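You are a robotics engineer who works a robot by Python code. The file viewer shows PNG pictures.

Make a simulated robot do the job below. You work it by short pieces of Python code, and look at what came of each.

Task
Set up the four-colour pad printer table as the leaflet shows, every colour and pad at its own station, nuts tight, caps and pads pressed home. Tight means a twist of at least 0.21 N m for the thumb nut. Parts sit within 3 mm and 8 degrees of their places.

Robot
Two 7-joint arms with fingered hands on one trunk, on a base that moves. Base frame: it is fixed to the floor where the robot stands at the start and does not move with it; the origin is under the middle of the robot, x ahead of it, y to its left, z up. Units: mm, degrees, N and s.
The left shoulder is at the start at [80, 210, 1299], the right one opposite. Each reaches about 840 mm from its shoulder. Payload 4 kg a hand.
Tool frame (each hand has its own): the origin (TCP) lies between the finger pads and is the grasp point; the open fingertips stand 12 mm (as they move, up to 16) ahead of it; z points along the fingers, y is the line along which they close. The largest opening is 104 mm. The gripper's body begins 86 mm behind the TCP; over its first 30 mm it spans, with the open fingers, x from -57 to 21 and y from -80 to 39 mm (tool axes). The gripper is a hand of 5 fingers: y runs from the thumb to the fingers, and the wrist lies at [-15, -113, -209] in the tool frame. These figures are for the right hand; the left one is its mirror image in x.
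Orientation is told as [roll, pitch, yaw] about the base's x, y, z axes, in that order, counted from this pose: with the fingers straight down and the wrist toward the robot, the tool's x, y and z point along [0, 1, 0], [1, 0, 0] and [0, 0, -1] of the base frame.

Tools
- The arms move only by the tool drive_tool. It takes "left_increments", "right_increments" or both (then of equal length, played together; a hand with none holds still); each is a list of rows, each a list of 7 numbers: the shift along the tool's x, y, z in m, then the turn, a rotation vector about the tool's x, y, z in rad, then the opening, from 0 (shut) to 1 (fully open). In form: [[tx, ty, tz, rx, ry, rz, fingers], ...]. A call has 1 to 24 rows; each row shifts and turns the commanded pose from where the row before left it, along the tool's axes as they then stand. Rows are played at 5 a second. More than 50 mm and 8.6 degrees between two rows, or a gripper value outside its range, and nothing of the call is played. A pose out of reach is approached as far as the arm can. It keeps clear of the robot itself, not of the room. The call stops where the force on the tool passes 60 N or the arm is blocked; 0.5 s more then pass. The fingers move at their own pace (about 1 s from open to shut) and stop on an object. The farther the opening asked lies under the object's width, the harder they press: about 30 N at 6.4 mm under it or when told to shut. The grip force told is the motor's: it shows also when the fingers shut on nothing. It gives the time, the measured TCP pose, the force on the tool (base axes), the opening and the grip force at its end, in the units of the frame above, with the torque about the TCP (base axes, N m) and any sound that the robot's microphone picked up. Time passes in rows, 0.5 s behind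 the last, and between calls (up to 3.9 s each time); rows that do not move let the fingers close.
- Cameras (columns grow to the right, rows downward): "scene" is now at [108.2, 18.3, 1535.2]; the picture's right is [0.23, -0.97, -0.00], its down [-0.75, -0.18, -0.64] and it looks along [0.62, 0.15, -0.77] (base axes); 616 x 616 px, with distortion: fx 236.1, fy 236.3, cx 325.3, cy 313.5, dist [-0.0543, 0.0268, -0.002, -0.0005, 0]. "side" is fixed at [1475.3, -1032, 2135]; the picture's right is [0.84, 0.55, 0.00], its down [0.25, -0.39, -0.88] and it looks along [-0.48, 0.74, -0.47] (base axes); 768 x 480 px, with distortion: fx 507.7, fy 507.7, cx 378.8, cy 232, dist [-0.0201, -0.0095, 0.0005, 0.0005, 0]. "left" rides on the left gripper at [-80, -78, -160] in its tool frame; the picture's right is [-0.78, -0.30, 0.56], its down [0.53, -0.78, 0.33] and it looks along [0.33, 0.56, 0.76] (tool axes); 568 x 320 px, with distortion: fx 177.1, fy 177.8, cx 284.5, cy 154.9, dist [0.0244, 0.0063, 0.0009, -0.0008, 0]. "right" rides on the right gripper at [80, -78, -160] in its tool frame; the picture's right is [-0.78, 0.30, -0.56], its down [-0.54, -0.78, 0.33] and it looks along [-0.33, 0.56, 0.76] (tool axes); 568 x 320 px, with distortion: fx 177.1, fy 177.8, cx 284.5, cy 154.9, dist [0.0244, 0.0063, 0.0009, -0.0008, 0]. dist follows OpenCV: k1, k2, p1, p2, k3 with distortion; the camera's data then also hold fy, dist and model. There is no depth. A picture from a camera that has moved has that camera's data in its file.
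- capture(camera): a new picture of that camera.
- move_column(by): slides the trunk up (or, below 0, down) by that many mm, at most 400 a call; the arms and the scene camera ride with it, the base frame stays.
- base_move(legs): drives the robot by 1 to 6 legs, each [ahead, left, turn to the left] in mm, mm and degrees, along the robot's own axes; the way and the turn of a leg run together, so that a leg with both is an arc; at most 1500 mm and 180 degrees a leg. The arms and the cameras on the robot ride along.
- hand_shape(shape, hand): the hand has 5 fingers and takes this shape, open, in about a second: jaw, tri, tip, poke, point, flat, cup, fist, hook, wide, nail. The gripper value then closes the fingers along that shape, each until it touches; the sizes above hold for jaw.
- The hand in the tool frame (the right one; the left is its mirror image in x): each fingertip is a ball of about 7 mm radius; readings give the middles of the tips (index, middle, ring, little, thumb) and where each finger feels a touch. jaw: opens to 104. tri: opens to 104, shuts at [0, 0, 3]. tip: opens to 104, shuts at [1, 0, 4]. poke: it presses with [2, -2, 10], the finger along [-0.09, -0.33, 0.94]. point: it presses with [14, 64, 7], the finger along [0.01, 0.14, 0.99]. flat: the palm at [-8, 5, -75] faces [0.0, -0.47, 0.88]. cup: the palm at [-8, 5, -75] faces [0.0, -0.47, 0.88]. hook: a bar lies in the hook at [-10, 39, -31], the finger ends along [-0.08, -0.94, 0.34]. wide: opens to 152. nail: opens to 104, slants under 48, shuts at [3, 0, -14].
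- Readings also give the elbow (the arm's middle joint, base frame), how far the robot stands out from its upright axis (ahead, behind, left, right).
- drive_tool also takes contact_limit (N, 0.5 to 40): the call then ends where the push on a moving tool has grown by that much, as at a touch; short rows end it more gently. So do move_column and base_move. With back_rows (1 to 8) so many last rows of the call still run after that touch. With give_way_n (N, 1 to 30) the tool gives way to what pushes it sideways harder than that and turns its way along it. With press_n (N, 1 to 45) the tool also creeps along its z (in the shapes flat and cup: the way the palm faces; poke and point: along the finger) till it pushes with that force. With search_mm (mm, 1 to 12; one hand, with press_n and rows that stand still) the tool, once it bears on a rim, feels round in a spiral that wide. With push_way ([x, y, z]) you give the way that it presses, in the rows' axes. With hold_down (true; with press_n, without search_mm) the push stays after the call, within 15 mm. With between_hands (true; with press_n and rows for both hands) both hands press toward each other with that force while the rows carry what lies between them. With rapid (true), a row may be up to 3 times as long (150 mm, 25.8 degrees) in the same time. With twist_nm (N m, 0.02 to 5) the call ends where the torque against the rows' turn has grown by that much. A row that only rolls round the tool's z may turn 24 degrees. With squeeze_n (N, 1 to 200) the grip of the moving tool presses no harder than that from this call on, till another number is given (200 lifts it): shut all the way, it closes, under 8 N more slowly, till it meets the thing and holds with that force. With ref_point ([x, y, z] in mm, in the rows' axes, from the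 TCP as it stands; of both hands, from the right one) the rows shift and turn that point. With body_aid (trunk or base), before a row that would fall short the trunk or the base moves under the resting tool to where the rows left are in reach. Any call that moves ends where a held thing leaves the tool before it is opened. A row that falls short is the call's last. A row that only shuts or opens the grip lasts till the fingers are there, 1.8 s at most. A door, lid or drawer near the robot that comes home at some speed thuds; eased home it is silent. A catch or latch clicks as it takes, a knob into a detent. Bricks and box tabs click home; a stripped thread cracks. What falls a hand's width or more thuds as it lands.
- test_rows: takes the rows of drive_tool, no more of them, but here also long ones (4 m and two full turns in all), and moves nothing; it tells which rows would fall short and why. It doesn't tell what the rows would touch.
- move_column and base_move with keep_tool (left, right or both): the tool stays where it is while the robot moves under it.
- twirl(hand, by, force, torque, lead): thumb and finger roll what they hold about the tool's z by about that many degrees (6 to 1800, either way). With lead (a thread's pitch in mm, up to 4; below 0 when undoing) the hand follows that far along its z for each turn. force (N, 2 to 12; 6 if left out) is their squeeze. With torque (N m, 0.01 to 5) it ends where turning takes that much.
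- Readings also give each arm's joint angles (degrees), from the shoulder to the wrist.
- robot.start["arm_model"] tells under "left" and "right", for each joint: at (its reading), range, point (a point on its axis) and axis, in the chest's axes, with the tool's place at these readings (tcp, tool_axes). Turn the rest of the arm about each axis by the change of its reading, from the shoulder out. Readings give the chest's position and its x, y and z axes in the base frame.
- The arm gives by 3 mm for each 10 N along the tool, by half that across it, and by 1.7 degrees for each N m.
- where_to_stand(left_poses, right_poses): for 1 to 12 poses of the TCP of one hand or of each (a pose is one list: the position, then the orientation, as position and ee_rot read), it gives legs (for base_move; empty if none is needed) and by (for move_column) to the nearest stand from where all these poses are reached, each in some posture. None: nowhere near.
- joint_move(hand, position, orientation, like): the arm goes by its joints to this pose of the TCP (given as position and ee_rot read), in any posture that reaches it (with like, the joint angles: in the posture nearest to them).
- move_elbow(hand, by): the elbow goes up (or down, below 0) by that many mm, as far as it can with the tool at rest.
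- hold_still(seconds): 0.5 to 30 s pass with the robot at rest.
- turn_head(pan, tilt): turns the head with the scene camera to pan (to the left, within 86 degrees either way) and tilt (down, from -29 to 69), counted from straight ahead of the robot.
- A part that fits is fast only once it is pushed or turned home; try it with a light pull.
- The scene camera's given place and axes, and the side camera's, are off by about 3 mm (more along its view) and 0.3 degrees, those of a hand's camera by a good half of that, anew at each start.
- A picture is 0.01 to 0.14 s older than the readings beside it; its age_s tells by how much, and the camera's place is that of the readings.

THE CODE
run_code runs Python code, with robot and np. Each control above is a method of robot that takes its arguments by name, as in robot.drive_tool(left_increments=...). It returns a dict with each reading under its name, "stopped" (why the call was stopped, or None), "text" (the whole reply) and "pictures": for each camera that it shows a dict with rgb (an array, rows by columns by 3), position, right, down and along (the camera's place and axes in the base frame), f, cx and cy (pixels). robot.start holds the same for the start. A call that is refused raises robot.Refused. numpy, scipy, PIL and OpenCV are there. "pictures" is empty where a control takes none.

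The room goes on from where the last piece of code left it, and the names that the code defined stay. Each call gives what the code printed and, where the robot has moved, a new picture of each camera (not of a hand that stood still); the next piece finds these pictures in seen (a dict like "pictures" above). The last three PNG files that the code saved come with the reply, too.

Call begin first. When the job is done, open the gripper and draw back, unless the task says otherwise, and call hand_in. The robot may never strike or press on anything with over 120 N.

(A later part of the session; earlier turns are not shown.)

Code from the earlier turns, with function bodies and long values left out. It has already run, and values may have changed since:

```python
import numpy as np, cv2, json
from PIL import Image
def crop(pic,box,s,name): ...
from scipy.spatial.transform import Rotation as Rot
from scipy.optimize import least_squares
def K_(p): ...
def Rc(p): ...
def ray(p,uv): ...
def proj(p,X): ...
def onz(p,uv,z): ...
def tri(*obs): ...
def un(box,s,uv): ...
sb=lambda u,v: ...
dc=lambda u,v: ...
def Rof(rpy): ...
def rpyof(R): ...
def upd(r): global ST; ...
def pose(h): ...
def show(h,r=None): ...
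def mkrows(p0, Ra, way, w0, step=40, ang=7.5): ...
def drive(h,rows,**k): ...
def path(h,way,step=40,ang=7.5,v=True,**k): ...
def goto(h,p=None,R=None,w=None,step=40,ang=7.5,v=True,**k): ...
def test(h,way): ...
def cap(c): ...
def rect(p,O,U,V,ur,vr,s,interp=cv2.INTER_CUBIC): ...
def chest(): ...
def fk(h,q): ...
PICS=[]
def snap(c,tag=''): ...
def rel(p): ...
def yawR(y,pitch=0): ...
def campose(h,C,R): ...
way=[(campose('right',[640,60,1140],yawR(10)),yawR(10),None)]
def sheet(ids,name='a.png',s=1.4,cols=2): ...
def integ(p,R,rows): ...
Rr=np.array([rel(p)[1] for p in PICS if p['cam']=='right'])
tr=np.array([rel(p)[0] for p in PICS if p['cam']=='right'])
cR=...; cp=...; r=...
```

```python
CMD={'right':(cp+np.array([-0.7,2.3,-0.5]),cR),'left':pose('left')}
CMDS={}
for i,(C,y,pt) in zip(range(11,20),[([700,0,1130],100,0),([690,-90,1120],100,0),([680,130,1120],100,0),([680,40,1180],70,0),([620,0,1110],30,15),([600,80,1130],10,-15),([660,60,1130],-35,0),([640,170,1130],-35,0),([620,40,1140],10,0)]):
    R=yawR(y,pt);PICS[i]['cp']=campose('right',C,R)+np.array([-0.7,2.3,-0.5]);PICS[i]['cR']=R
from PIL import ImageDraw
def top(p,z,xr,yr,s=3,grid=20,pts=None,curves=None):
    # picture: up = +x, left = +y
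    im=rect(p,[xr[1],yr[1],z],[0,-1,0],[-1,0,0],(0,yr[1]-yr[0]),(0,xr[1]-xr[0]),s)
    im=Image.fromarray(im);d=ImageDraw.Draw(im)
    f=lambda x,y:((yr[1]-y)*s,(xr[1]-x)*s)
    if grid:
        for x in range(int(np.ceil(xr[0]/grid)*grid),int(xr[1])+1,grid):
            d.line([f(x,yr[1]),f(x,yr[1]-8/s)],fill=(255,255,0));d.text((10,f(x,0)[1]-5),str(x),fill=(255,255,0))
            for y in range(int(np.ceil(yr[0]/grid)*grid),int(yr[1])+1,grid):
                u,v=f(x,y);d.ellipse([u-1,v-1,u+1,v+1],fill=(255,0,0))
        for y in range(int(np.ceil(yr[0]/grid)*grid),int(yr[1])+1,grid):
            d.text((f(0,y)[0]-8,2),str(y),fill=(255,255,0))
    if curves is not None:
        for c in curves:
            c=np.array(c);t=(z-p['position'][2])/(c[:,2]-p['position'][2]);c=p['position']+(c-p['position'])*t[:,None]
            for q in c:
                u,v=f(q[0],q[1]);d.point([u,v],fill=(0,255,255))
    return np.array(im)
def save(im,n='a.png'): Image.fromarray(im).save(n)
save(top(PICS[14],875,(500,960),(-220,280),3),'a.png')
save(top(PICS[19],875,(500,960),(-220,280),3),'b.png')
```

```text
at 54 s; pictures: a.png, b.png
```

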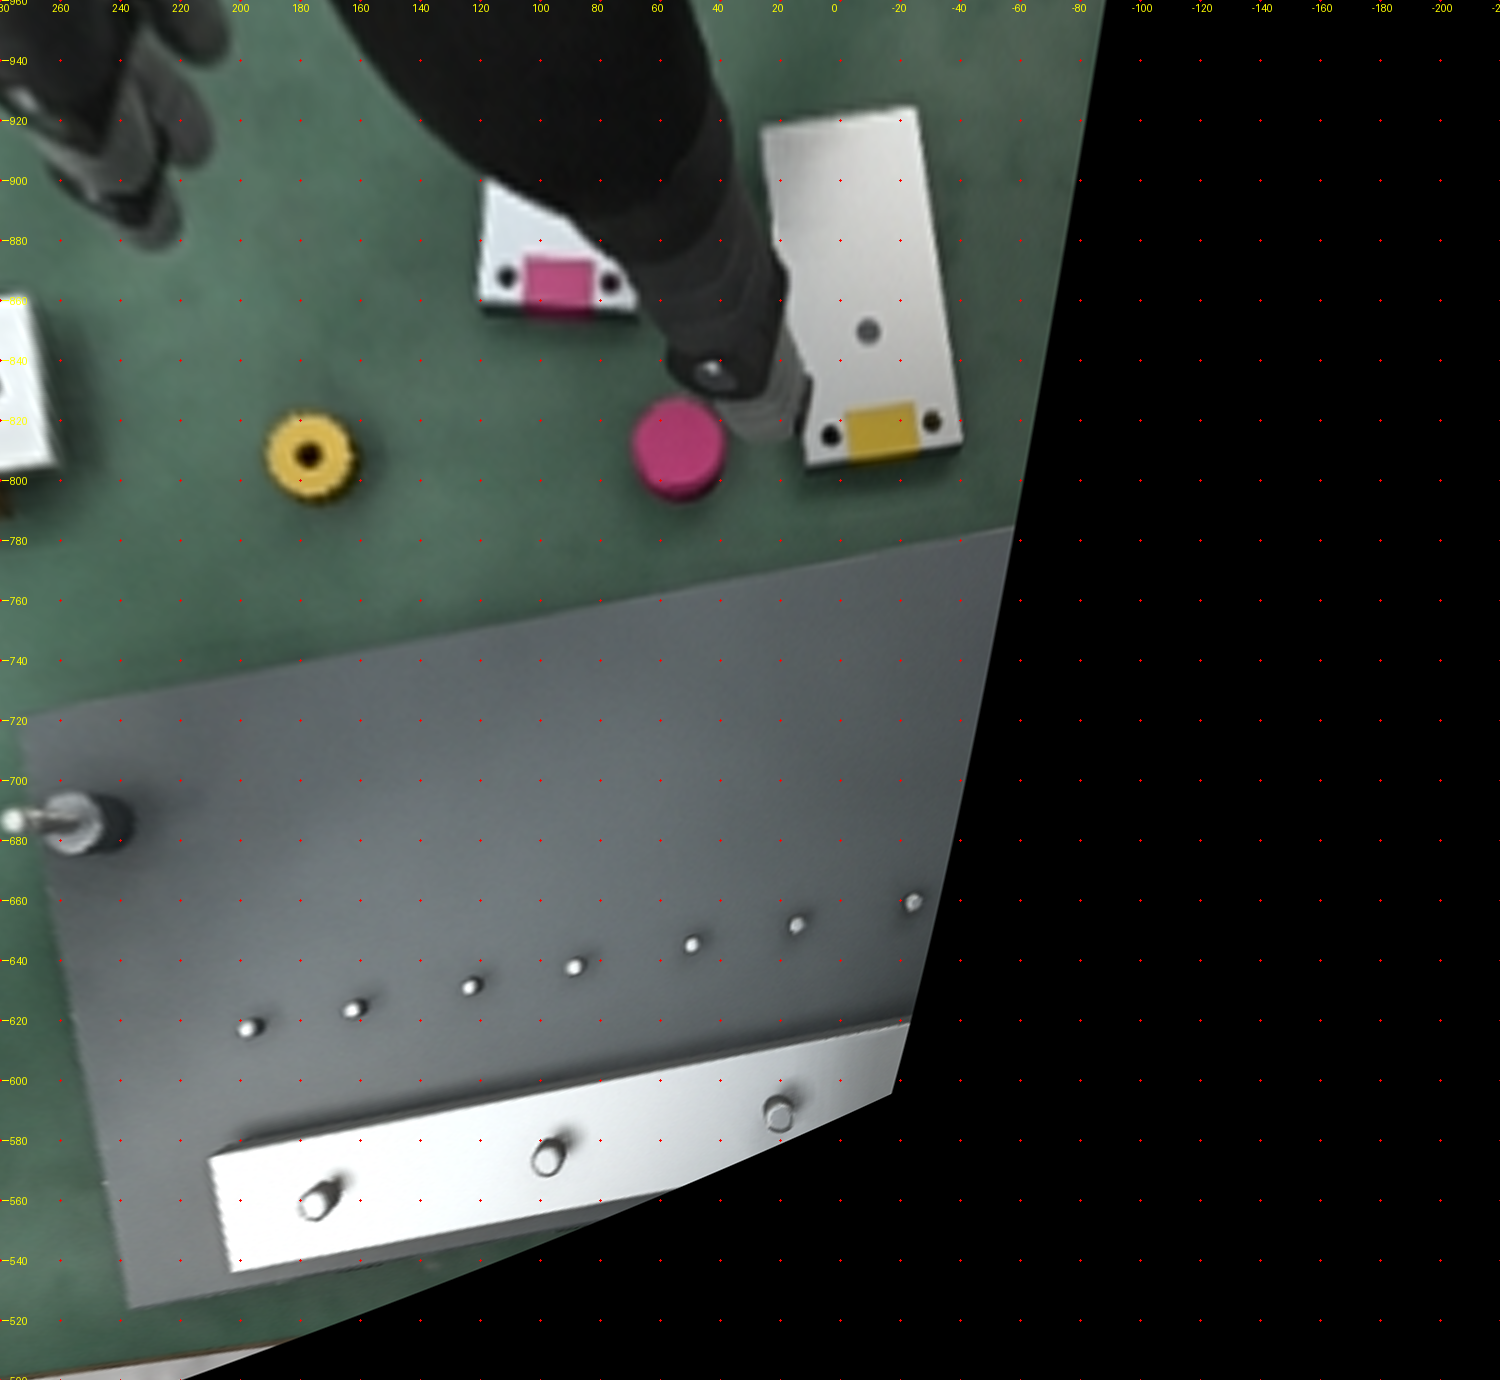

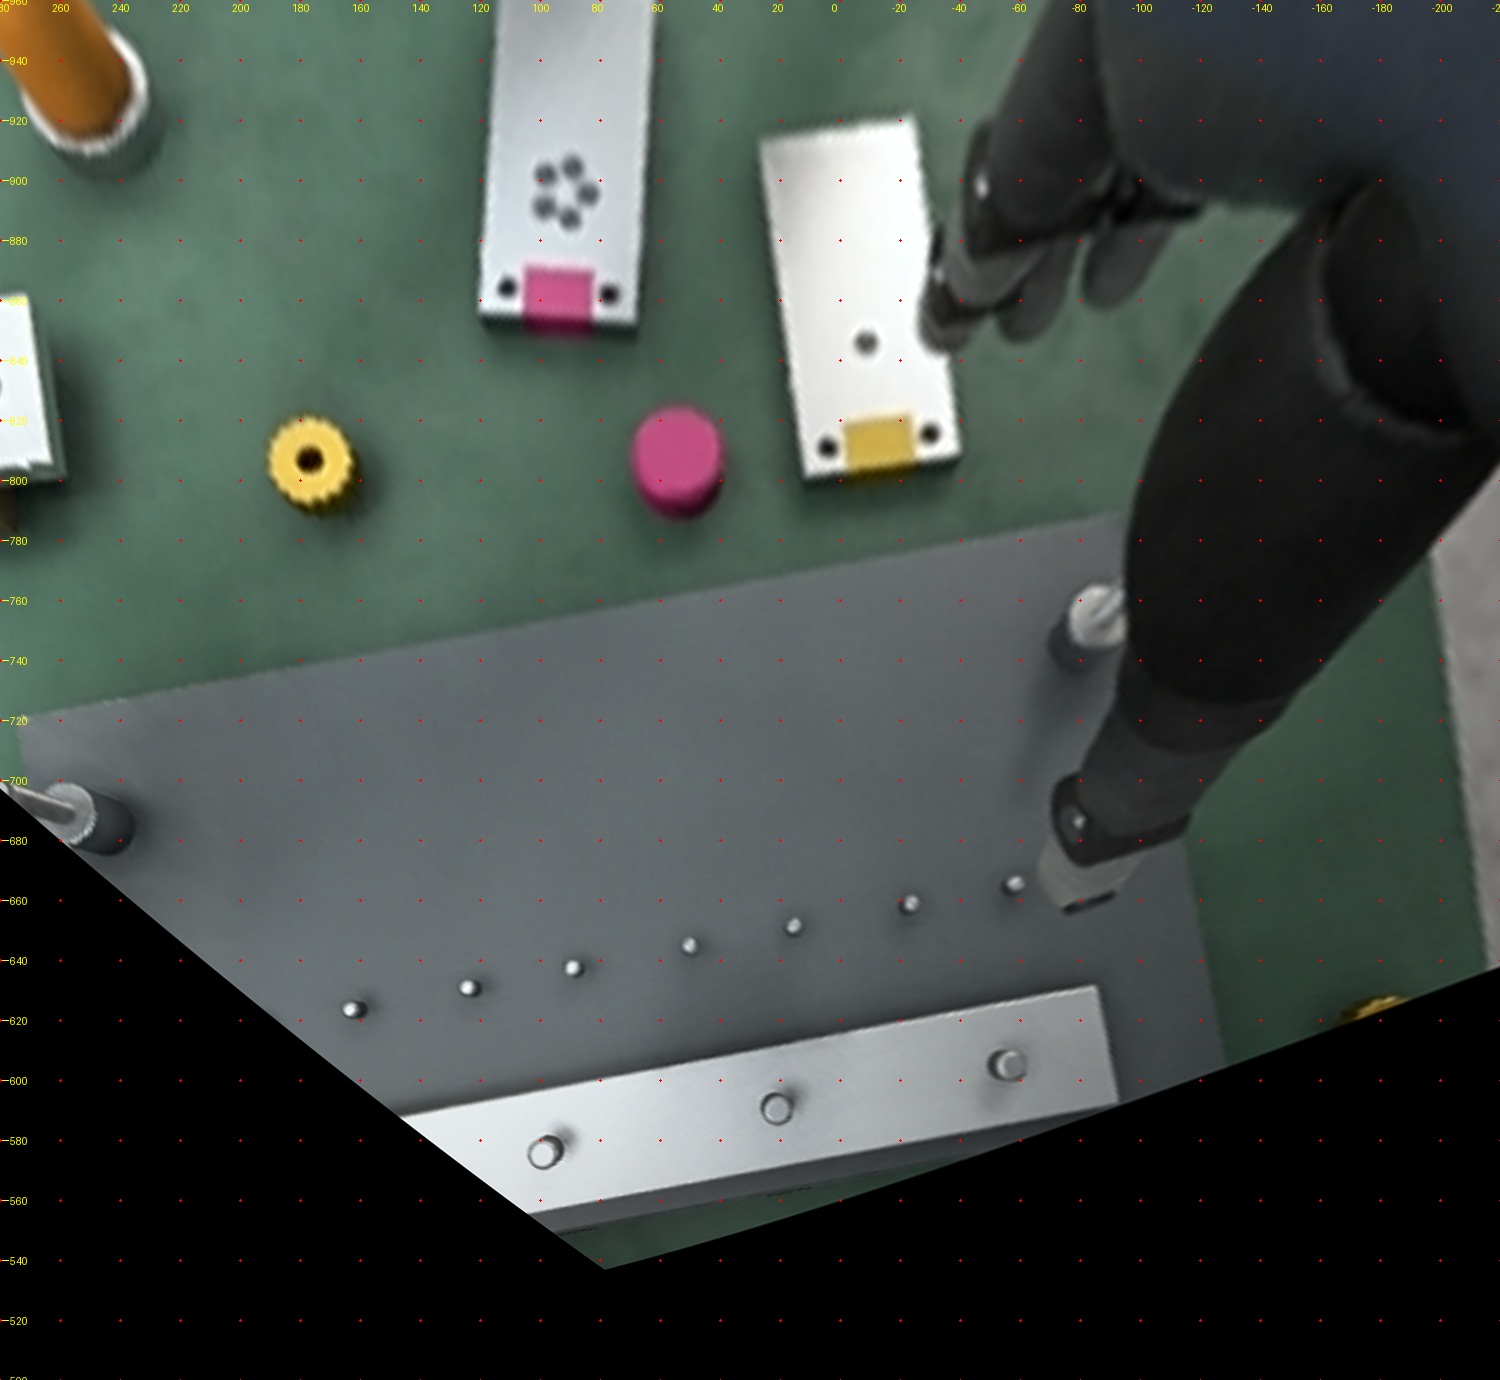

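```python
HM=np.zeros((320,568),np.uint8)
cv2.fillPoly(HM,[np.array([(280,140),(300,127),(345,118),(392,153),(440,195),(568,210),(568,320),(383,320),(378,280),(343,237),(335,217),(290,247),(248,262),(245,238),(283,203),(303,176),(318,170),(287,162)])],1)
def blob(p,X,r,pol,win=None,it=3):
    X=np.array(X,float);s=4;win=win or r+3.0
    for k in range(it):
        im=rect(p,X,[1,0,0],[0,1,0],(-win-2,win+2+1e-6),(-win-2,win+2+1e-6),s).astype(float)
        g=im.mean(2)*pol;n=g.shape[0];xs=np.arange(n)/s-win-2;xx,yy=np.meshgrid(xs,xs);rr=np.hypot(xx,yy)
        bg=np.percentile(g[(rr>win-1)&(rr<win+.5)],60);pk=g[rr<win-1].max()
        if pk-bg<25: return None
        m=((g>bg+0.4*(pk-bg))&(rr<win)).astype(np.uint8)
        nl,lab=cv2.connectedComponents(m);gi=np.where(rr<win-1,g,-1e9);l=lab.flat[gi.argmax()]
        w=(g-bg-0.4*(pk-bg))*(lab==l)
        X=X+[(w*xx).sum()/w.sum(),(w*yy).sum()/w.sum(),0]
    return proj(p,X)
def vis(p,X,m=5,mask=HM):
    u,v=proj(p,X)
    if not(m<u<568-m and m<v<320-m): return False
    if mask is None: return True
    if p['cam']=='left': u=568-u
    return not mask[max(0,int(v)-3):int(v)+4,max(0,int(u)-3):int(u)+4].any()
F={}
for i,xy in enumerate([(617,197.5),(623.5,162.5),(631,123.5),(637.5,88.5),(645,50),(651.5,15),(659,-24),(665.5,-58.5)]): F['pin%d'%i]=[np.array([*xy,875.]),2,1]
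for n,a,b,r_ in [('yh0',(815,3),(811,4),2.7),('yh1',(819.5,-30.5),(815.5,-30),2.7),('yd',(849.5,-9.5),(846,-8.5),3.5),('mh0',(868,111),(864.3,111),2.7),('mh1',(865.7,76.5),(862,77),2.7),('nh',(808.5,177),(807,177),4)]:
    X,e=tri((PICS[14],proj(PICS[14],[*a,875])),(PICS[19],proj(PICS[19],[*b,875])));print(n,X,e);F[n]=[X,r_,-1]
IDS=list(range(6,20))
OBS=[]
for n,(X,r_,pol) in F.items():
    for i in IDS:
        p=PICS[i]
        if vis(p,X) and np.linalg.norm(X-p['position'])<430:
            uv=blob(p,X,r_,pol,win=r_+(4 if pol>0 else 2.5))
            if uv is not None: OBS.append((n,i,uv))
print(len(OBS))
def corr(p,d):
    q=dict(p);R=Rc(p)
    q['position']=p['position']+R.T@d[:3];R2=Rot.from_rotvec(np.radians(d[3:6])).as_matrix().T@R
    q['right'],q['down'],q['along']=R2;return q
names=list(F)
def BA(sp=0.7,sr=0.12,fixhe=False):
    def unpack(x):
        he=x[:6];dp={i:x[6+6*k:12+6*k] for k,i in enumerate(IDS)};X={n:x[6+6*len(IDS)+3*k:][:3] for k,n in enumerate(names)};return he,dp,X
    def res(x):
        he,dp,X=unpack(x);Q={i:corr(PICS[i],he+dp[i]) for i in IDS}
        r=[(proj(Q[i],X[n])-uv)/0.2 for n,i,uv in OBS]
        return np.concatenate(r+[he/np.array([1.5,1.5,2.5,.18,.18,.18])]+[dp[i]/np.array([sp]*3+[sr]*3) for i in IDS])
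    x0=np.concatenate([np.zeros(6+6*len(IDS))]+[F[n][0] for n in names])
    s=least_squares(res,x0,loss='soft_l1',max_nfev=25);return unpack(s.x),s
(he,dp,X),s=BA()
print('he',he,'rms px',0.2*np.sqrt(np.mean(s.fun[:2*len(OBS)]**2)),np.median(np.abs(s.fun[:2*len(OBS)]))*.2)
C=np.linalg.inv(s.jac.T@s.jac);print(np.sqrt(np.diag(C))[:6])
for i in IDS: print(i,dp[i],sum(o[1]==i for o in OBS))
for n in names: print(n,X[n])
```

```text
yh0 [821.51   1.5  860.44] [0.3, 0.21]
yh1 [826.21 -33.97 860.49] [0.03, 0.02]
yd [856.17 -11.16 863.1 ] [0.28, 0.19]
mh0 [875.68 113.97 862.65] [0.11, 0.12]
mh1 [873.28  78.23 862.65] [0.2, 0.2]
nh [810.75 179.51 869.69] [0.08, 0.13]
137
he [ 0.54  0.05 -1.05 -0.03  0.01  0.1 ] rms px 0.11024528598530577 0.04961154398422707
[0.96 0.69 1.35 0.1  0.09 0.12]
6 [ 0.   -0.26  0.16 -0.01  0.07  0.07] 12
7 [-0.15  0.09  0.03  0.12 -0.26 -0.06] 10
8 [ 0.4  -0.   -1.   -0.04  0.02  0.04] 8
9 [-0.11  0.97 -0.42 -0.13 -0.   -0.  ] 5
10 [-0.36 -0.8  -0.08  0.05 -0.12  0.06] 9
11 [ 0.61 -0.59  0.15  0.06  0.04 -0.07] 10
12 [ 0.08 -0.5   0.42  0.13 -0.   -0.05] 8
13 [-0.66 -0.02 -0.67 -0.08 -0.06  0.08] 4
14 [ 0.24 -0.02  0.44  0.01  0.04  0.02] 11
15 [ 0.02  0.4  -0.3   0.02  0.01 -0.01] 12
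16 [ 0.03  0.78 -0.38 -0.05  0.05 -0.01] 13
17 [-0.63  0.18  0.4  -0.03 -0.01  0.04] 11
18 [0.4  0.1  0.07 0.01 0.09 0.01] 12
19 [ 0.24 -0.18  0.69 -0.01  0.01 -0.05] 12
pin0 [617.35 198.16 876.11]
pin1 [623.86 163.17 875.84]
pin2 [631.21 124.19 875.75]
pin3 [637.93  89.09 875.31]
pin4 [645.26  50.07 874.86]
pin5 [652.02  14.81 874.54]
pin6 [659.57 -24.28 874.22]
pin7 [666.54 -59.55 874.06]
yh0 [821.34   1.14 861.41]
yh1 [826.02 -34.11 861.58]
yd [856.98 -11.78 862.56]
mh0 [876.56 113.7  862.28]
mh1 [874.21  78.01 862.36]
nh [813.08 180.73 866.87]
at 54 s; pictures: none, as the robot has not moved
```

```python
for i in range(11,20):
    p=PICS[i];q=corr(p,he+dp[i])
    print(i,p['cR'].T@(q['position']-p['cp']),Rot.from_matrix(Rc(q)@p['cR']).as_rotvec(degrees=True),' raw',p['cR'].T@(p['position']-p['cp']),Rot.from_matrix(Rc(p)@p['cR']).as_rotvec(degrees=True))
from scipy.ndimage import map_coordinates
def circ(c,r,n=24,a0=0,a1=360):
    a=np.radians(np.linspace(a0,a1,n,endpoint=(a1-a0<360)))
    return np.array(c,float)+r*np.c_[np.cos(a),np.sin(a),0*a],np.c_[-np.sin(a),np.cos(a),0*a]
def seg(a,b,n=12,m=0.08):
    a=np.array(a,float);b=np.array(b,float);t=np.linspace(m,1-m,n)
    return a+t[:,None]*(b-a),np.tile((b-a)/np.linalg.norm(b-a),(n,1))
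def cat(*cs): return np.vstack([c[0] for c in cs]),np.vstack([c[1] for c in cs])
def fimg(p):
    if 'f32' not in p: p['f32']=p['rgb'].astype(np.float32)
    return p['f32']
def edges(p,X,T,w=2.5,thr=8,mask=HM,pol=None):
    uv=proj(p,X);t=proj(p,X+0.2*T)-uv;t/=np.linalg.norm(t,axis=1)[:,None]+1e-12;n=np.c_[t[:,1],-t[:,0]]
    H,Wd=p['rgb'].shape[:2]
    ok=(uv[:,0]>4)&(uv[:,0]<Wd-4)&(uv[:,1]>4)&(uv[:,1]<H-4)
    if mask is not None and p['cam'] in('left','right'):
        M=mask[:,::-1] if (p['cam']=='left' and mask is HM) else mask
        ok&=M[np.clip(uv[:,1].astype(int),0,H-1),np.clip(uv[:,0].astype(int),0,Wd-1)]==0
    s=np.arange(-w-1,w+1.01,0.25);pts=uv[:,None,:]+s[None,:,None]*n[:,None,:]
    im=fimg(p);pr=0
    for o in(-.5,0,.5):
        q=(pts+o*t[:,None,:]).astype(np.float32);pr=pr+cv2.remap(im,q[...,0],q[...,1],cv2.INTER_CUBIC)/3
    g=pr[:,4:]-pr[:,:-4];sg=s[2:-2]
    gm=np.linalg.norm(g,axis=2)/np.sqrt(3)
    if pol is not None:
        pl=np.broadcast_to(np.array(pol,float),(len(X),))[:,None];gm=np.where(pl!=0,np.where(g.mean(2)*pl>0,gm,0),gm)
    k=gm[:,2:-2].argmax(1)+2;I=np.arange(len(X));a,b,c=gm[I,k-2],gm[I,k],gm[I,k+2]
    ok&=(b>thr)&(b>=a)&(b>=c)&(k>2)&(k<gm.shape[1]-3)
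    off=sg[k]+np.clip(0.5*0.5*(a-c)/(a-2*b+c-1e-9),-.3,.3)
    return ok,uv+off[:,None]*n,n
def fit(model,x0,pics,free=None,ws=(3,2,1.5),thr=8,mask=HM,prior=None,v=True,sel=None):
    # model(x,p)-> (X,T[,pol])
    x=np.array(x0,float);free=list(range(len(x))) if free is None else list(free);xi=x.copy()
    for w in ws:
        E=[]
        for p in pics:
            m=model(x,p);ok,e,n=edges(p,m[0],m[1],w,thr,p.get('mask',mask),m[2] if len(m)>2 else None)
            if len(m)>3: ok&=m[3]
            E.append((ok,e,n))
        def res(z):
            y=x.copy();y[free]=z
            r=[((proj(p,model(y,p)[0])-e)*n).sum(1)[ok]/0.25 for p,(ok,e,n) in zip(pics,E)]
            if prior is not None: r.append(((y-xi)/np.array(prior))[free])
            return np.concatenate(r)
        s=least_squares(res,x[free],loss='cauchy',max_nfev=30);x[free]=s.x
    try: sd=np.sqrt(np.diag(np.linalg.inv(s.jac.T@s.jac)))
    except Exception: sd=np.zeros(len(free))
    if v: print(' fit',x,'sd',sd,'n',[int(e[0].sum()) for e in E],'med px %.2f'%(0.25*np.median(np.abs(s.fun))))
    return x
def over(p,X,s=8,m=14,box=None,col=(0,255,255)):
    uv=proj(p,X);H,Wd=p['rgb'].shape[:2]
    if box is None:
        k=(uv[:,0]>0)&(uv[:,0]<Wd)&(uv[:,1]>0)&(uv[:,1]<H)
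        if not k.any(): return np.zeros((10,10,3),np.uint8)
        box=(max(0,int(uv[k,0].min())-m),max(0,int(uv[k,1].min())-m),min(Wd,int(uv[k,0].max())+m),min(H,int(uv[k,1].max())+m))
    if s>30: s=s/max(box[2]-box[0],box[3]-box[1])
    im=cv2.resize(p['rgb'][box[1]:box[3],box[0]:box[2]],None,fx=s,fy=s,interpolation=cv2.INTER_CUBIC)
    for u,v in uv:
        if abs(u)<5000: cv2.circle(im,(int(round(((u-box[0]+.5)*s-.5)*4)),int(round(((v-box[1]+.5)*s-.5)*4))),5,col,-1,cv2.LINE_AA,2)
    return im
def tile(ims,name='a.png',cols=3):
    h=max(i.shape[0] for i in ims);w=max(i.shape[1] for i in ims);n=len(ims);cols=min(cols,n);rows=(n+cols-1)//cols
    o=np.zeros((rows*(h+4),cols*(w+4),3),np.uint8)
    for k,i in enumerate(ims): o[k//cols*(h+4):][:i.shape[0],k%cols*(w+4):k%cols*(w+4)+i.shape[1]]=i
    save(o,name)
Q={i:corr(PICS[i],he+dp[i]) for i in IDS}
tile([over(Q[i],np.array([X['pin0'],X['pin1']]),500) for i in (8,9,10,11,13,14)],'a.png')
tile([over(Q[i],circ([685,246,885],10,8)[0],500,m=22) for i in (8,9,10,11,13,14)],'b.png')
tile([over(Q[i],circ([577,93,885],5,4)[0],500,m=22) for i in (6,10,11,12,14,19)],'c.png')
```

```text
11 [  80.34  -77.93 -161.7 ] [  38.91  -38.45 -143.52]  raw [  80.64  -78.19 -160.2 ] [  38.86  -38.37 -143.52]
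12 [  80.77  -78.29 -162.08] [  38.89  -38.67 -143.61]  raw [  80.79  -78.47 -161.1 ] [  38.93  -38.52 -143.61]
13 [  79.45  -76.18 -162.43] [  38.91  -38.47 -143.69]  raw [  78.79  -75.17 -161.2 ] [  38.96  -38.52 -143.47]
14 [  80.52  -77.62 -160.98] [  38.42  -38.59 -143.85]  raw [  80.93  -77.49 -160.1 ] [  38.38  -38.53 -143.74]
15 [  80.03  -79.41 -161.26] [  38.36  -38.94 -143.83]  raw [  80.25  -78.47 -160.08] [  38.35  -38.9  -143.74]
16 [  80.54  -78.19 -163.33] [  38.92  -38.26 -143.91]  raw [  80.93  -76.93 -162.2 ] [  38.84  -38.28 -143.79]
17 [  77.57  -79.67 -163.47] [  38.43  -38.46 -143.8 ]  raw [  77.39  -79.11 -163.1 ] [  38.43  -38.46 -143.65]
18 [  79.72  -78.27 -163.32] [  38.67  -38.55 -143.88]  raw [  80.2   -77.89 -162.1 ] [  38.55  -38.48 -143.79]
19 [  79.59  -78.48 -162.85] [  38.58  -38.44 -143.89]  raw [  80.01  -78.61 -162.1 ] [  38.55  -38.46 -143.83]
at 54 s; pictures: a.png, b.png, c.png
```

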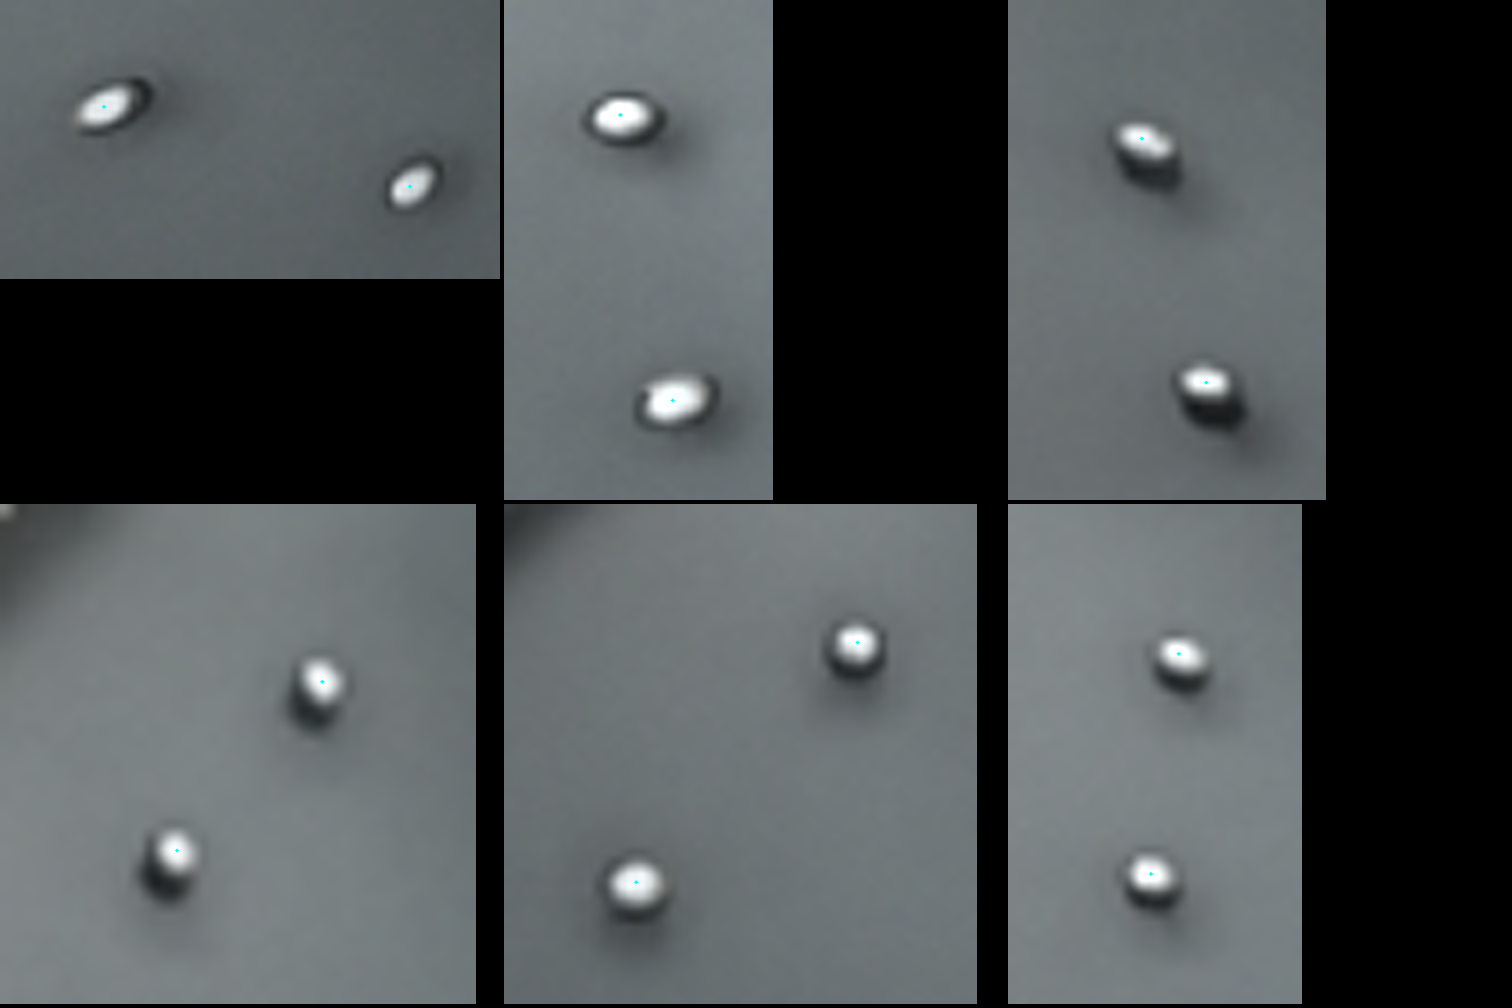

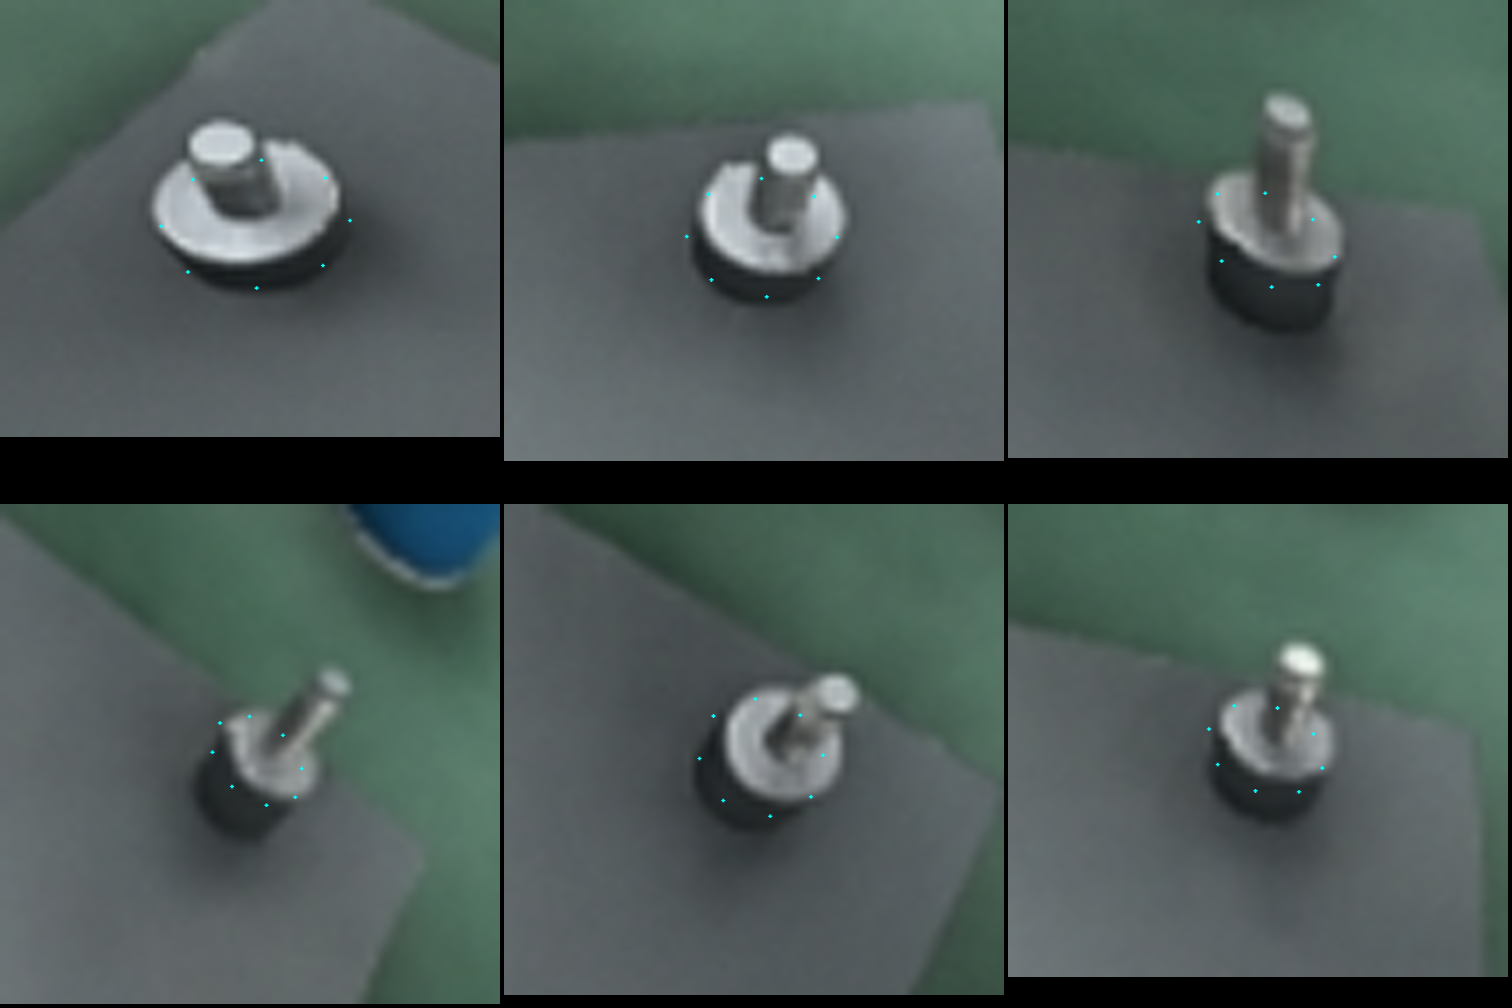

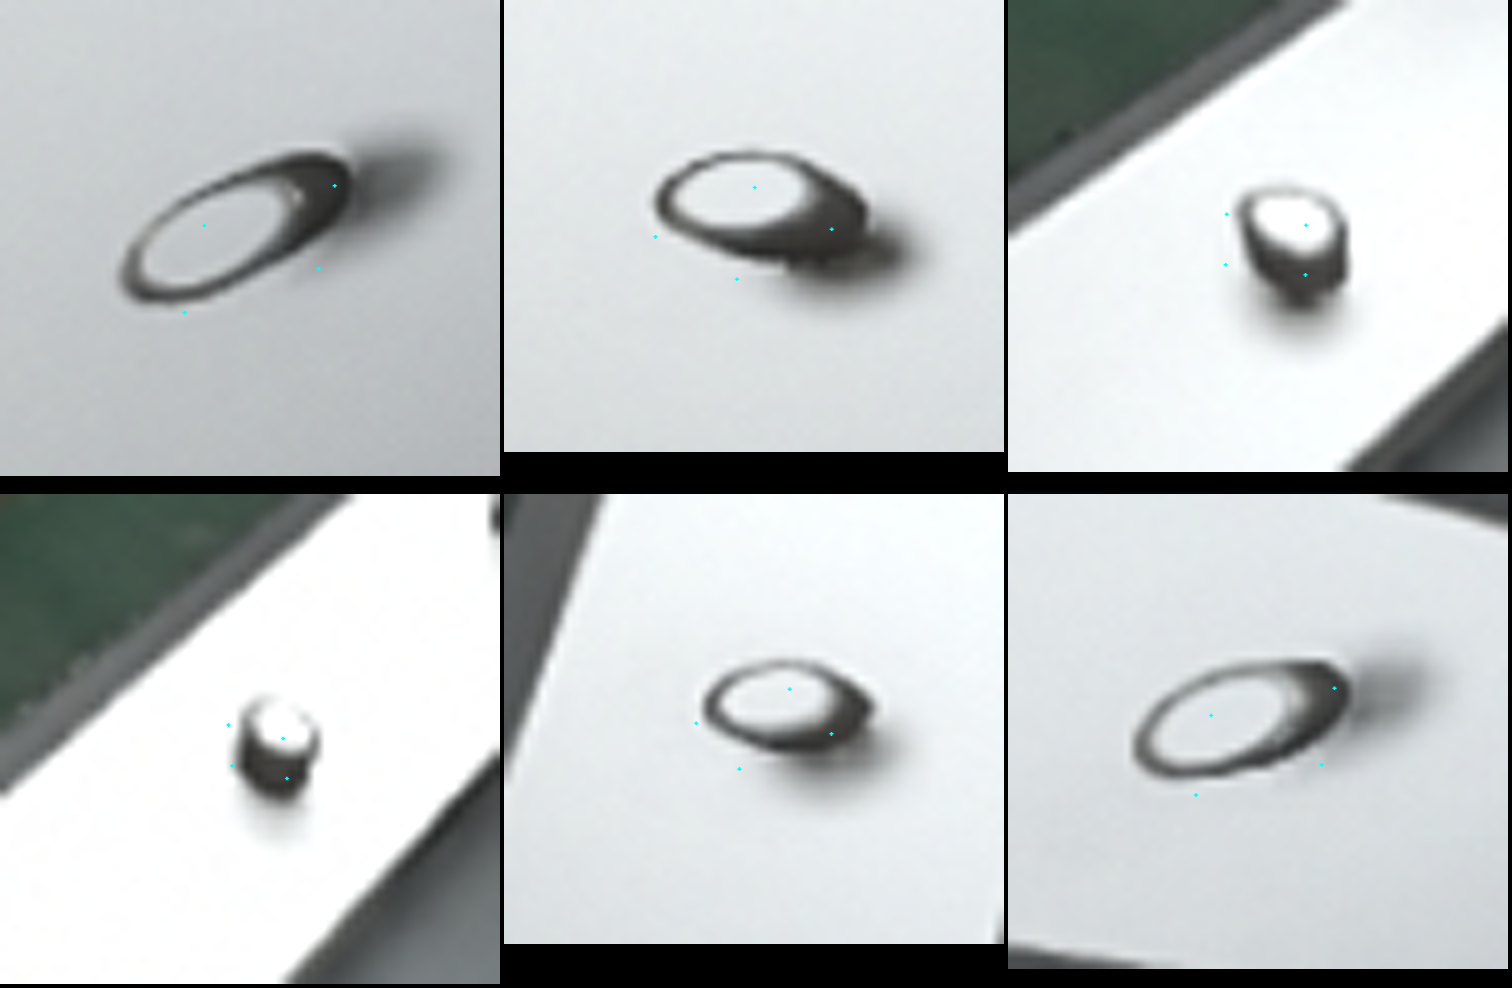

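```python
def Rz(a): return Rot.from_euler('z',a,degrees=True).as_matrix()
def xf(c,o,R): return c[0]@R.T+o,c[1]@R.T
def rectm(a0,a1,b0,b1,z,n=(6,20)):
    return cat(seg([a0,b0,z],[a1,b0,z],n[0]),seg([a1,b0,z],[a1,b1,z],n[1]),seg([a1,b1,z],[a0,b1,z],n[0]),seg([a0,b1,z],[a0,b0,z],n[1]))
def t2(i,a,j,b): return tri((Q[i],a),(Q[j],b))
# first guesses
bn=['ox','oy','yaw','zp','pitch','pd','rp','ag','zg','rg','ar0','ar1','br','zr','as','bs','zc','rc','zs','rs','ab0','ab1','bb','zb']
b0=dict(ox=641.6,oy=69.5,yaw=10.8,zp=875,pitch=75.4,pd=35.6,rp=1.8,ag=-62,zg=889,rg=3.8,ar0=-82,ar1=-42,br=146,zr=880,bs=166,zc=890,rc=10,zs=917,rs=3.5,ab0=-88,ab1=115,bb=188,zb=869);b0['as']=78
def pk(i,c,R,r,pol=1): 
    return (Q[i],blob(Q[i],c,r,pol,win=R))
for nm,c,r_,ids in [('peg1',[579,94,888],3.8,(10,11,12,14,19)),('studL',[686,247,917],3.5,(8,9,10,13,14))]:
    o=[pk(i,c,r_+3.5,r_) for i in ids];o=[k for k in o if k[1] is not None];print(nm,tri(*o))
def basem(x,p=None,parts='prgcsb'):
    d=dict(zip(bn,x));cs=[];pol=[]
    def add(c,pl): cs.append(c);pol.append(np.full(len(c[0]),pl))
    for k in range(4):
        b=(1.5-k)*d['pitch']
        if 'p' in parts:
            for sg in(1,-1): add(circ([0,b+sg*d['pd']/2,d['zp']],d['rp'],8),1)
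        if 'g' in parts: add(circ([d['ag'],b,d['zg']],d['rg'],12),1)
    if 'r' in parts: add(rectm(d['ar0'],d['ar1'],-d['br'],d['br'],d['zr'],(8,30)),1)
    for sg in(1,-1):
        if 'c' in parts: add(circ([d['as'],sg*d['bs'],d['zc']],d['rc'],20),1)
        if 's' in parts: add(circ([d['as'],sg*d['bs'],d['zs']],d['rs'],10),1)
    if 'b' in parts: add(rectm(d['ab0'],d['ab1'],-d['bb'],d['bb'],d['zb'],(14,24)),0)
    X,T=xf(cat(*cs),np.array([d['ox'],d['oy'],0]),Rz(d['yaw']))
    return X,T,np.concatenate(pol)
xb=np.array([b0[n] for n in bn],float)
tile([over(Q[i],basem(xb)[0],3,box=(0,0,300,320)) for i in (12,14)],'a.png')
```

```text
Traceback (most recent call last):
  File "code14", line 13, in <module>
    o=[pk(i,c,r_+3.5,r_) for i in ids];o=[k for k in o if k[1] is not None];print(nm,tri(*o))
                                                                                     ~~~^^^^
  File "code2", line 31, in tri
    X=np.linalg.solve(A,b)
numpy.linalg.LinAlgError: Singular matrix
at 54 s; pictures: none, as the robot has not moved
```

```python
def cropuv(p,X,uv,m,s=500):
    u=proj(p,X);k=(u[:,0]>0)&(u[:,0]<568)&(u[:,1]>0)&(u[:,1]<320)
    box=(max(0,int(u[k,0].min())-m),max(0,int(u[k,1].min())-m),min(568,int(u[k,0].max())+m),min(320,int(u[k,1].max())+m))
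    return p,un(box,s/max(box[2]-box[0],box[3]-box[1]),uv)
c1=circ([685,246,885],10,8)[0]
print('stud',tri(cropuv(Q[8],c1,(221,144),22),cropuv(Q[9],c1,(792-504,155),22),cropuv(Q[10],c1,(1287-1008,110),22),cropuv(Q[11],c1,(335,683-504),22)))
print('collar',tri(cropuv(Q[8],c1,(246,199),22),cropuv(Q[9],c1,(773-504,215),22),cropuv(Q[10],c1,(1275-1008,221),22),cropuv(Q[11],c1,(274,756-504),22)))
c1=circ([577,93,885],5,4)[0]
print('peg',tri(cropuv(Q[6],c1,(210,238),22),cropuv(Q[10],c1,(739-504,193),22),cropuv(Q[11],c1,(1295-1008,221),22)))
def basem(x,p=None,parts='prgcsb'):
    d=dict(zip(bn,x));cs=[];pol=[]
    def add(c,pl): cs.append(c);pol.append(np.full(len(c[0]),pl))
    for k in range(4):
        b=(1.5-k)*d['pitch']
        if 'p' in parts:
            for sg in(1,-1): add(circ([0,b+sg*d['pd']/2,d['zp']],d['rp'],8),0)
        if 'g' in parts: add(circ([d['ag'],b,d['zg']],d['rg'],12),0)
    if 'r' in parts: add(rectm(d['ar0'],d['ar1'],-d['br'],d['br'],d['zr'],(8,30)),0)
    for sg in(1,-1):
        if 'c' in parts: add(circ([d['as'],sg*d['bs'],d['zc']],d['rc'],20),0)
        if 's' in parts: add(circ([d['as'],sg*d['bs'],d['zs']],d['rs'],10),0)
    if 'b' in parts: add(rectm(d['ab0'],d['ab1'],-d['bb'],d['bb'],d['zb'],(14,24)),0)
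    X,T=xf(cat(*cs),np.array([d['ox'],d['oy'],0]),Rz(d['yaw']))
    return X,T,np.concatenate(pol)
xb=np.array([b0[n] for n in bn],float)
tile([over(Q[i],basem(xb)[0],3,box=(0,0,300,320)) for i in (12,14)],'a.png')
```

```text
stud (array([686.37, 248.98, 911.1 ]), [0.13, 0.1, 0.34, 0.15])
collar (array([686.44, 249.48, 885.71]), [0.13, 0.14, 0.3, 0.18])
peg (array([577.11,  96.53, 887.46]), [0.26, 0.24, 0.26])
at 54 s; pictures: a.png
```

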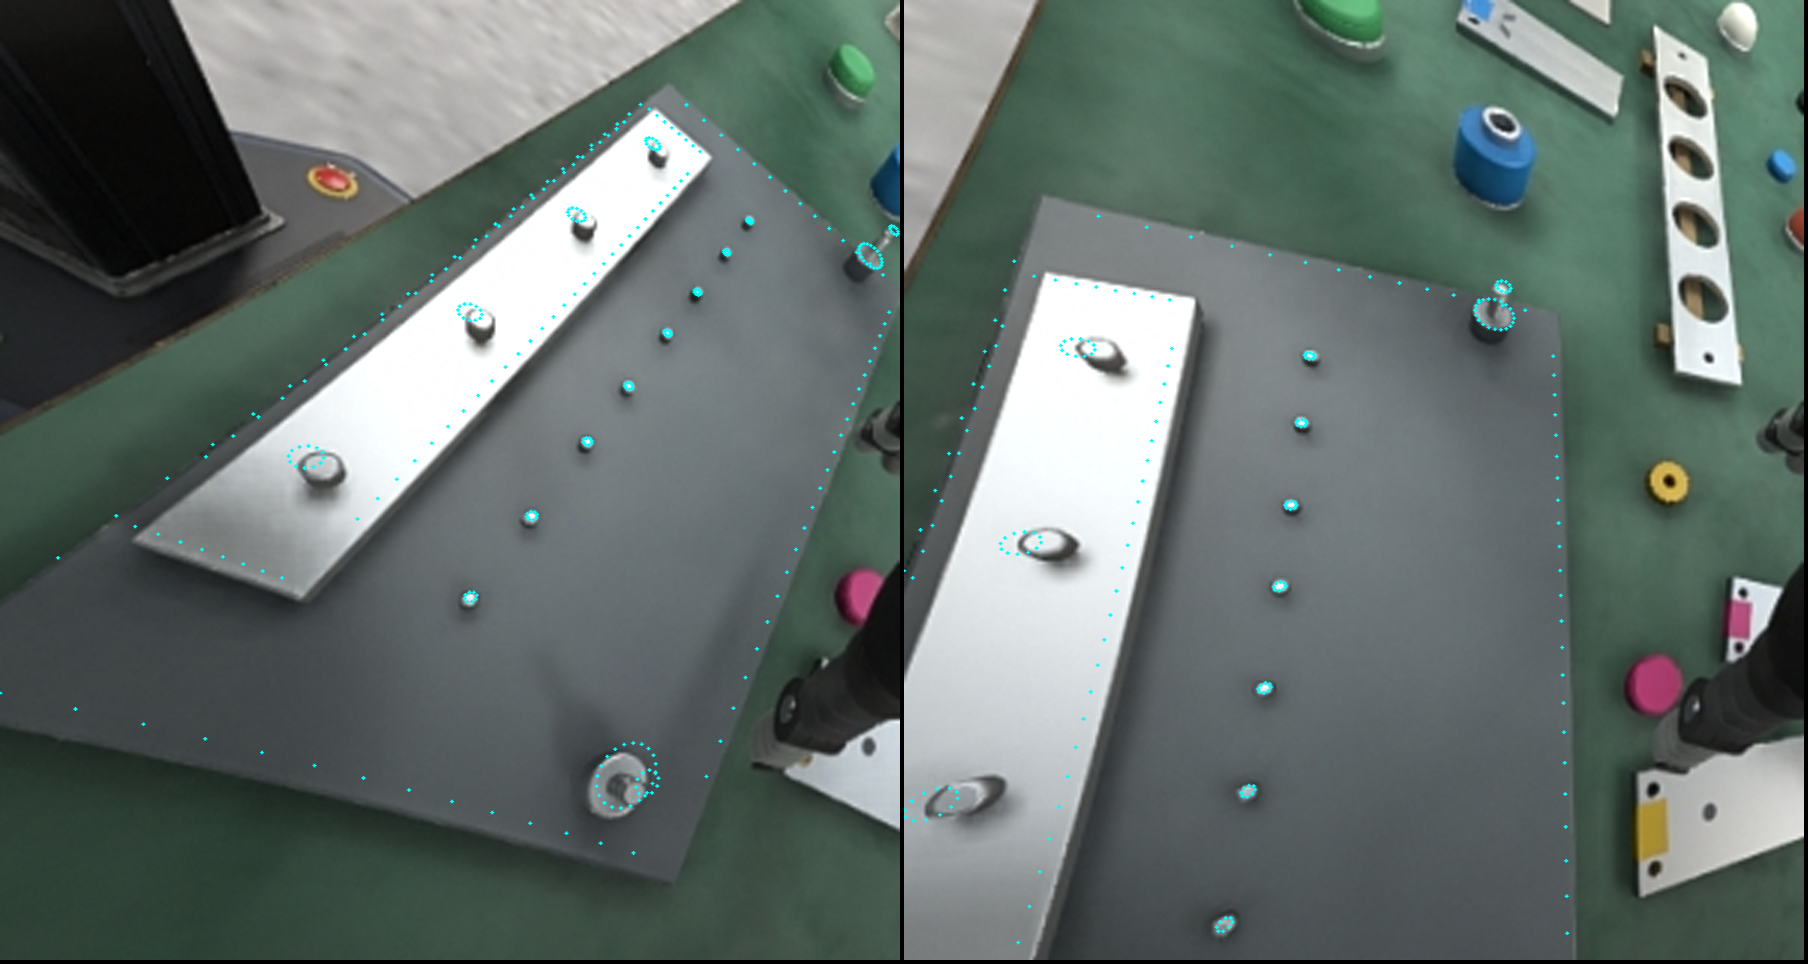

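```python
def basem(x,p=None,parts='prgcsb'):
    d=dict(zip(bn,x));cs=[];pol=[]
    def add(c,pl): cs.append(c);pol.append(np.full(len(c[0]),pl))
    for k in range(4):
        b=(1.5-k)*d['pitch']
        if 'p' in parts:
            for sg in(1,-1): add(circ([0,b+sg*d['pd']/2,d['zp']],d['rp'],8),1)
        if 'g' in parts: add(circ([d['ag'],b,d['zg']],d['rg'],12),1)
    if 'r' in parts: add(rectm(d['ar0'],d['ar1'],-d['br'],d['br'],d['zr'],(8,30)),1)
    for sg in(1,-1):
        if 'c' in parts: add(circ([d['as'],sg*d['bs'],d['zc']],d['rc'],20),1)
        if 's' in parts: add(circ([d['as'],sg*d['bs'],d['zs']],d['rs'],10),1)
    if 'b' in parts: add(rectm(d['ab0'],d['ab1'],-d['bb'],d['bb'],d['zb'],(14,24)),0)
    X,T=xf(cat(*cs),np.array([d['ox'],d['oy'],0]),Rz(d['yaw']))
    return X,T,np.concatenate(pol)
b0.update(ag=-58.3,zg=887.5,bs=168,zc=885.7,zs=911,ar0=-78,ar1=-38.5,br=149,zr=878,ab0=-90,ab1=116,bb=192,zb=867);b0['as']=77.6
xb=np.array([b0[n] for n in bn],float)
QQ=[Q[i] for i in IDS]
ix=lambda *a:[bn.index(n) for n in a]
xb=fit(lambda x,p:basem(x,p,'r'),xb,QQ,ix('ar0','ar1','br','zr'),ws=(5,3,2))
xb=fit(lambda x,p:basem(x,p,'b'),xb,QQ,ix('ab0','ab1','bb','zb'),ws=(5,3,2),thr=5)
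xb=fit(lambda x,p:basem(x,p,'prgcs'),xb,QQ,range(20),ws=(2,1.5))
from scipy.sparse import lil_matrix
def bigBA(model,x0,pics,free,he0,dps,obs=[],X0={},w=1.5,sp=0.6,sr=0.1):
    nf=len(free);npic=len(pics);nm=list(X0)
    E=[]
    for p,d in zip(pics,dps):
        q=corr(p,he0+d);m=model(x0,q);E.append(edges(q,m[0],m[1],w,8,p.get('mask',HM),m[2]))
    idx={p['id']:k for k,p in enumerate(pics)}
    def unp(z):
        x=x0.copy();x[free]=z[:nf];return x,z[nf:nf+6],z[nf+6:nf+6+6*npic].reshape(-1,6),z[nf+6+6*npic:].reshape(-1,3)
    def res(z):
        x,he,D,XX=unp(z);M=model(x,None)[0];qs=[corr(p,he+d) for p,d in zip(pics,D)]
        r=[((proj(q,M)-e)*n).sum(1)[ok]/0.3 for q,(ok,e,n) in zip(qs,E)]
        r+=[(proj(qs[idx[i]],XX[nm.index(n)])-uv)/0.15 for n,i,uv in obs if n in nm]
        r=np.concatenate(r);r=np.sign(r)*np.sqrt(np.log1p(r*r))
        return np.concatenate([r,he/np.array([1.5,1.5,2.5,.18,.18,.18]),(D/np.array([sp]*3+[sr]*3)).ravel()])
    z0=np.concatenate([x0[free],he0,np.ravel(dps)]+[X0[n] for n in nm])
    s=least_squares(res,z0,max_nfev=15);print('sd he',np.sqrt(np.diag(np.linalg.inv(s.jac.T@s.jac)))[nf:nf+6],'med',np.median(np.abs(s.fun))*.3)
    x,he,D,XX=unp(s.x);return x,he,D,dict(zip(nm,XX))
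D_=np.array([dp[i] for i in IDS]);XF={n:X[n] for n in ['yh0','yh1','yd','mh0','mh1','nh']}
for it in range(2):
    xb,he,D_,XF=bigBA(lambda x,p:basem(x,p,'prgcs'),xb,[PICS[i] for i in IDS],list(range(20)),he,D_,OBS,XF)
print({n:round(float(v),2) for n,v in zip(bn,xb)});print(he);print(D_);print(XF)
Q={i:corr(PICS[i],he+d) for i,d in zip(IDS,D_)}
tile([over(Q[i],basem(xb)[0],3,box=(0,0,300,320)) for i in (12,14)],'a.png')
```

```text
fit [641.6   69.5   10.8  875.    75.4   35.6    1.8  -58.3  887.5    3.8  -77.31 -38.25 149.23 879.35  77.6  168.   885.7   10.   911.     3.5  -90.   116.
 192.   867.  ] sd [0.05 0.03 0.06 0.11] n [27, 28, 3, 8, 31, 57, 76, 24, 47, 63, 4, 27, 28, 52] med px 0.15
 fit [641.6   69.5   10.8  875.    75.4   35.6    1.8  -58.3  887.5    3.8  -77.31 -38.25 149.23 879.35  77.6  168.   885.7   10.   911.     3.5  -87.2  119.55
 193.08 867.74] sd [0.06 0.07 0.11 0.16] n [31, 40, 29, 27, 35, 50, 68, 31, 45, 34, 26, 34, 37, 40] med px 0.18
 fit [641.66  69.4   10.71 875.31  75.56  35.81   1.99 -57.77 888.46   3.82 -77.32 -38.29 149.19 879.51  77.42 168.48 886.24   9.68 910.71   2.93 -87.2  119.55
 193.08 867.74] sd [0.02 0.02 0.01 0.09 0.03 0.05 0.02 0.06 0.14 0.03 0.05 0.03 0.07 0.12 0.06 0.09 0.14 0.04 0.15 0.05] n [119, 99, 117, 60, 181, 182, 242, 97, 166, 167, 91, 114, 118, 160] med px 0.20
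sd he [0.75 0.51 1.03 0.07 0.06 0.08] med 0.13489758248030478
sd he [0.75 0.51 1.03 0.07 0.06 0.08] med 0.13574196827534035
{'ox': 641.86, 'oy': 69.34, 'yaw': 10.73, 'zp': 873.24, 'pitch': 76.0, 'pd': 36.03, 'rp': 2.02, 'ag': -58.13, 'zg': 887.03, 'rg': 3.77, 'ar0': -77.8, 'ar1': -38.49, 'br': 149.88, 'zr': 877.88, 'as': 78.04, 'bs': 169.99, 'zc': 883.57, 'rc': 9.76, 'zs': 908.23, 'rs': 2.95, 'ab0': -87.2, 'ab1': 119.55, 'bb': 193.08, 'zb': 867.74}
[ 0.56  0.09 -0.71 -0.03 -0.04  0.06]
[[ 0.09 -0.15  0.3   0.03  0.1   0.08]
 [-0.07  0.03 -0.39  0.01 -0.1  -0.05]
 [-0.06 -0.82 -1.27  0.01 -0.02 -0.04]
 [-0.17  0.48 -0.1  -0.06  0.   -0.01]
 [-0.56 -0.2   0.23  0.07 -0.06  0.09]
 [ 0.53 -0.08  0.03  0.02  0.05 -0.02]
 [-0.14 -0.66  0.38 -0.05 -0.06 -0.02]
 [-0.52  0.3  -0.07 -0.06 -0.03  0.14]
 [ 0.92 -0.03  0.19 -0.01  0.03  0.03]
 [ 0.04  0.81  0.09  0.02  0.05 -0.01]
 [-0.13  0.8  -0.4  -0.02  0.02 -0.07]
 [-0.5  -0.06  0.49  0.01 -0.03  0.03]
 [ 0.13 -0.39 -0.32  0.02  0.01 -0.06]
 [ 0.53 -0.03  0.81  0.02  0.01 -0.09]]
{'yh0': array([823.27,   0.72, 858.63]), 'yh1': array([827.98, -34.88, 858.92]), 'yd': array([859.48, -12.38, 859.49]), 'mh0': array([879.2 , 114.39, 859.13]), 'mh1': array([876.81,  78.32, 859.25]), 'nh': array([814.92, 181.97, 863.87])}
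at 54 s; pictures: a.png
```

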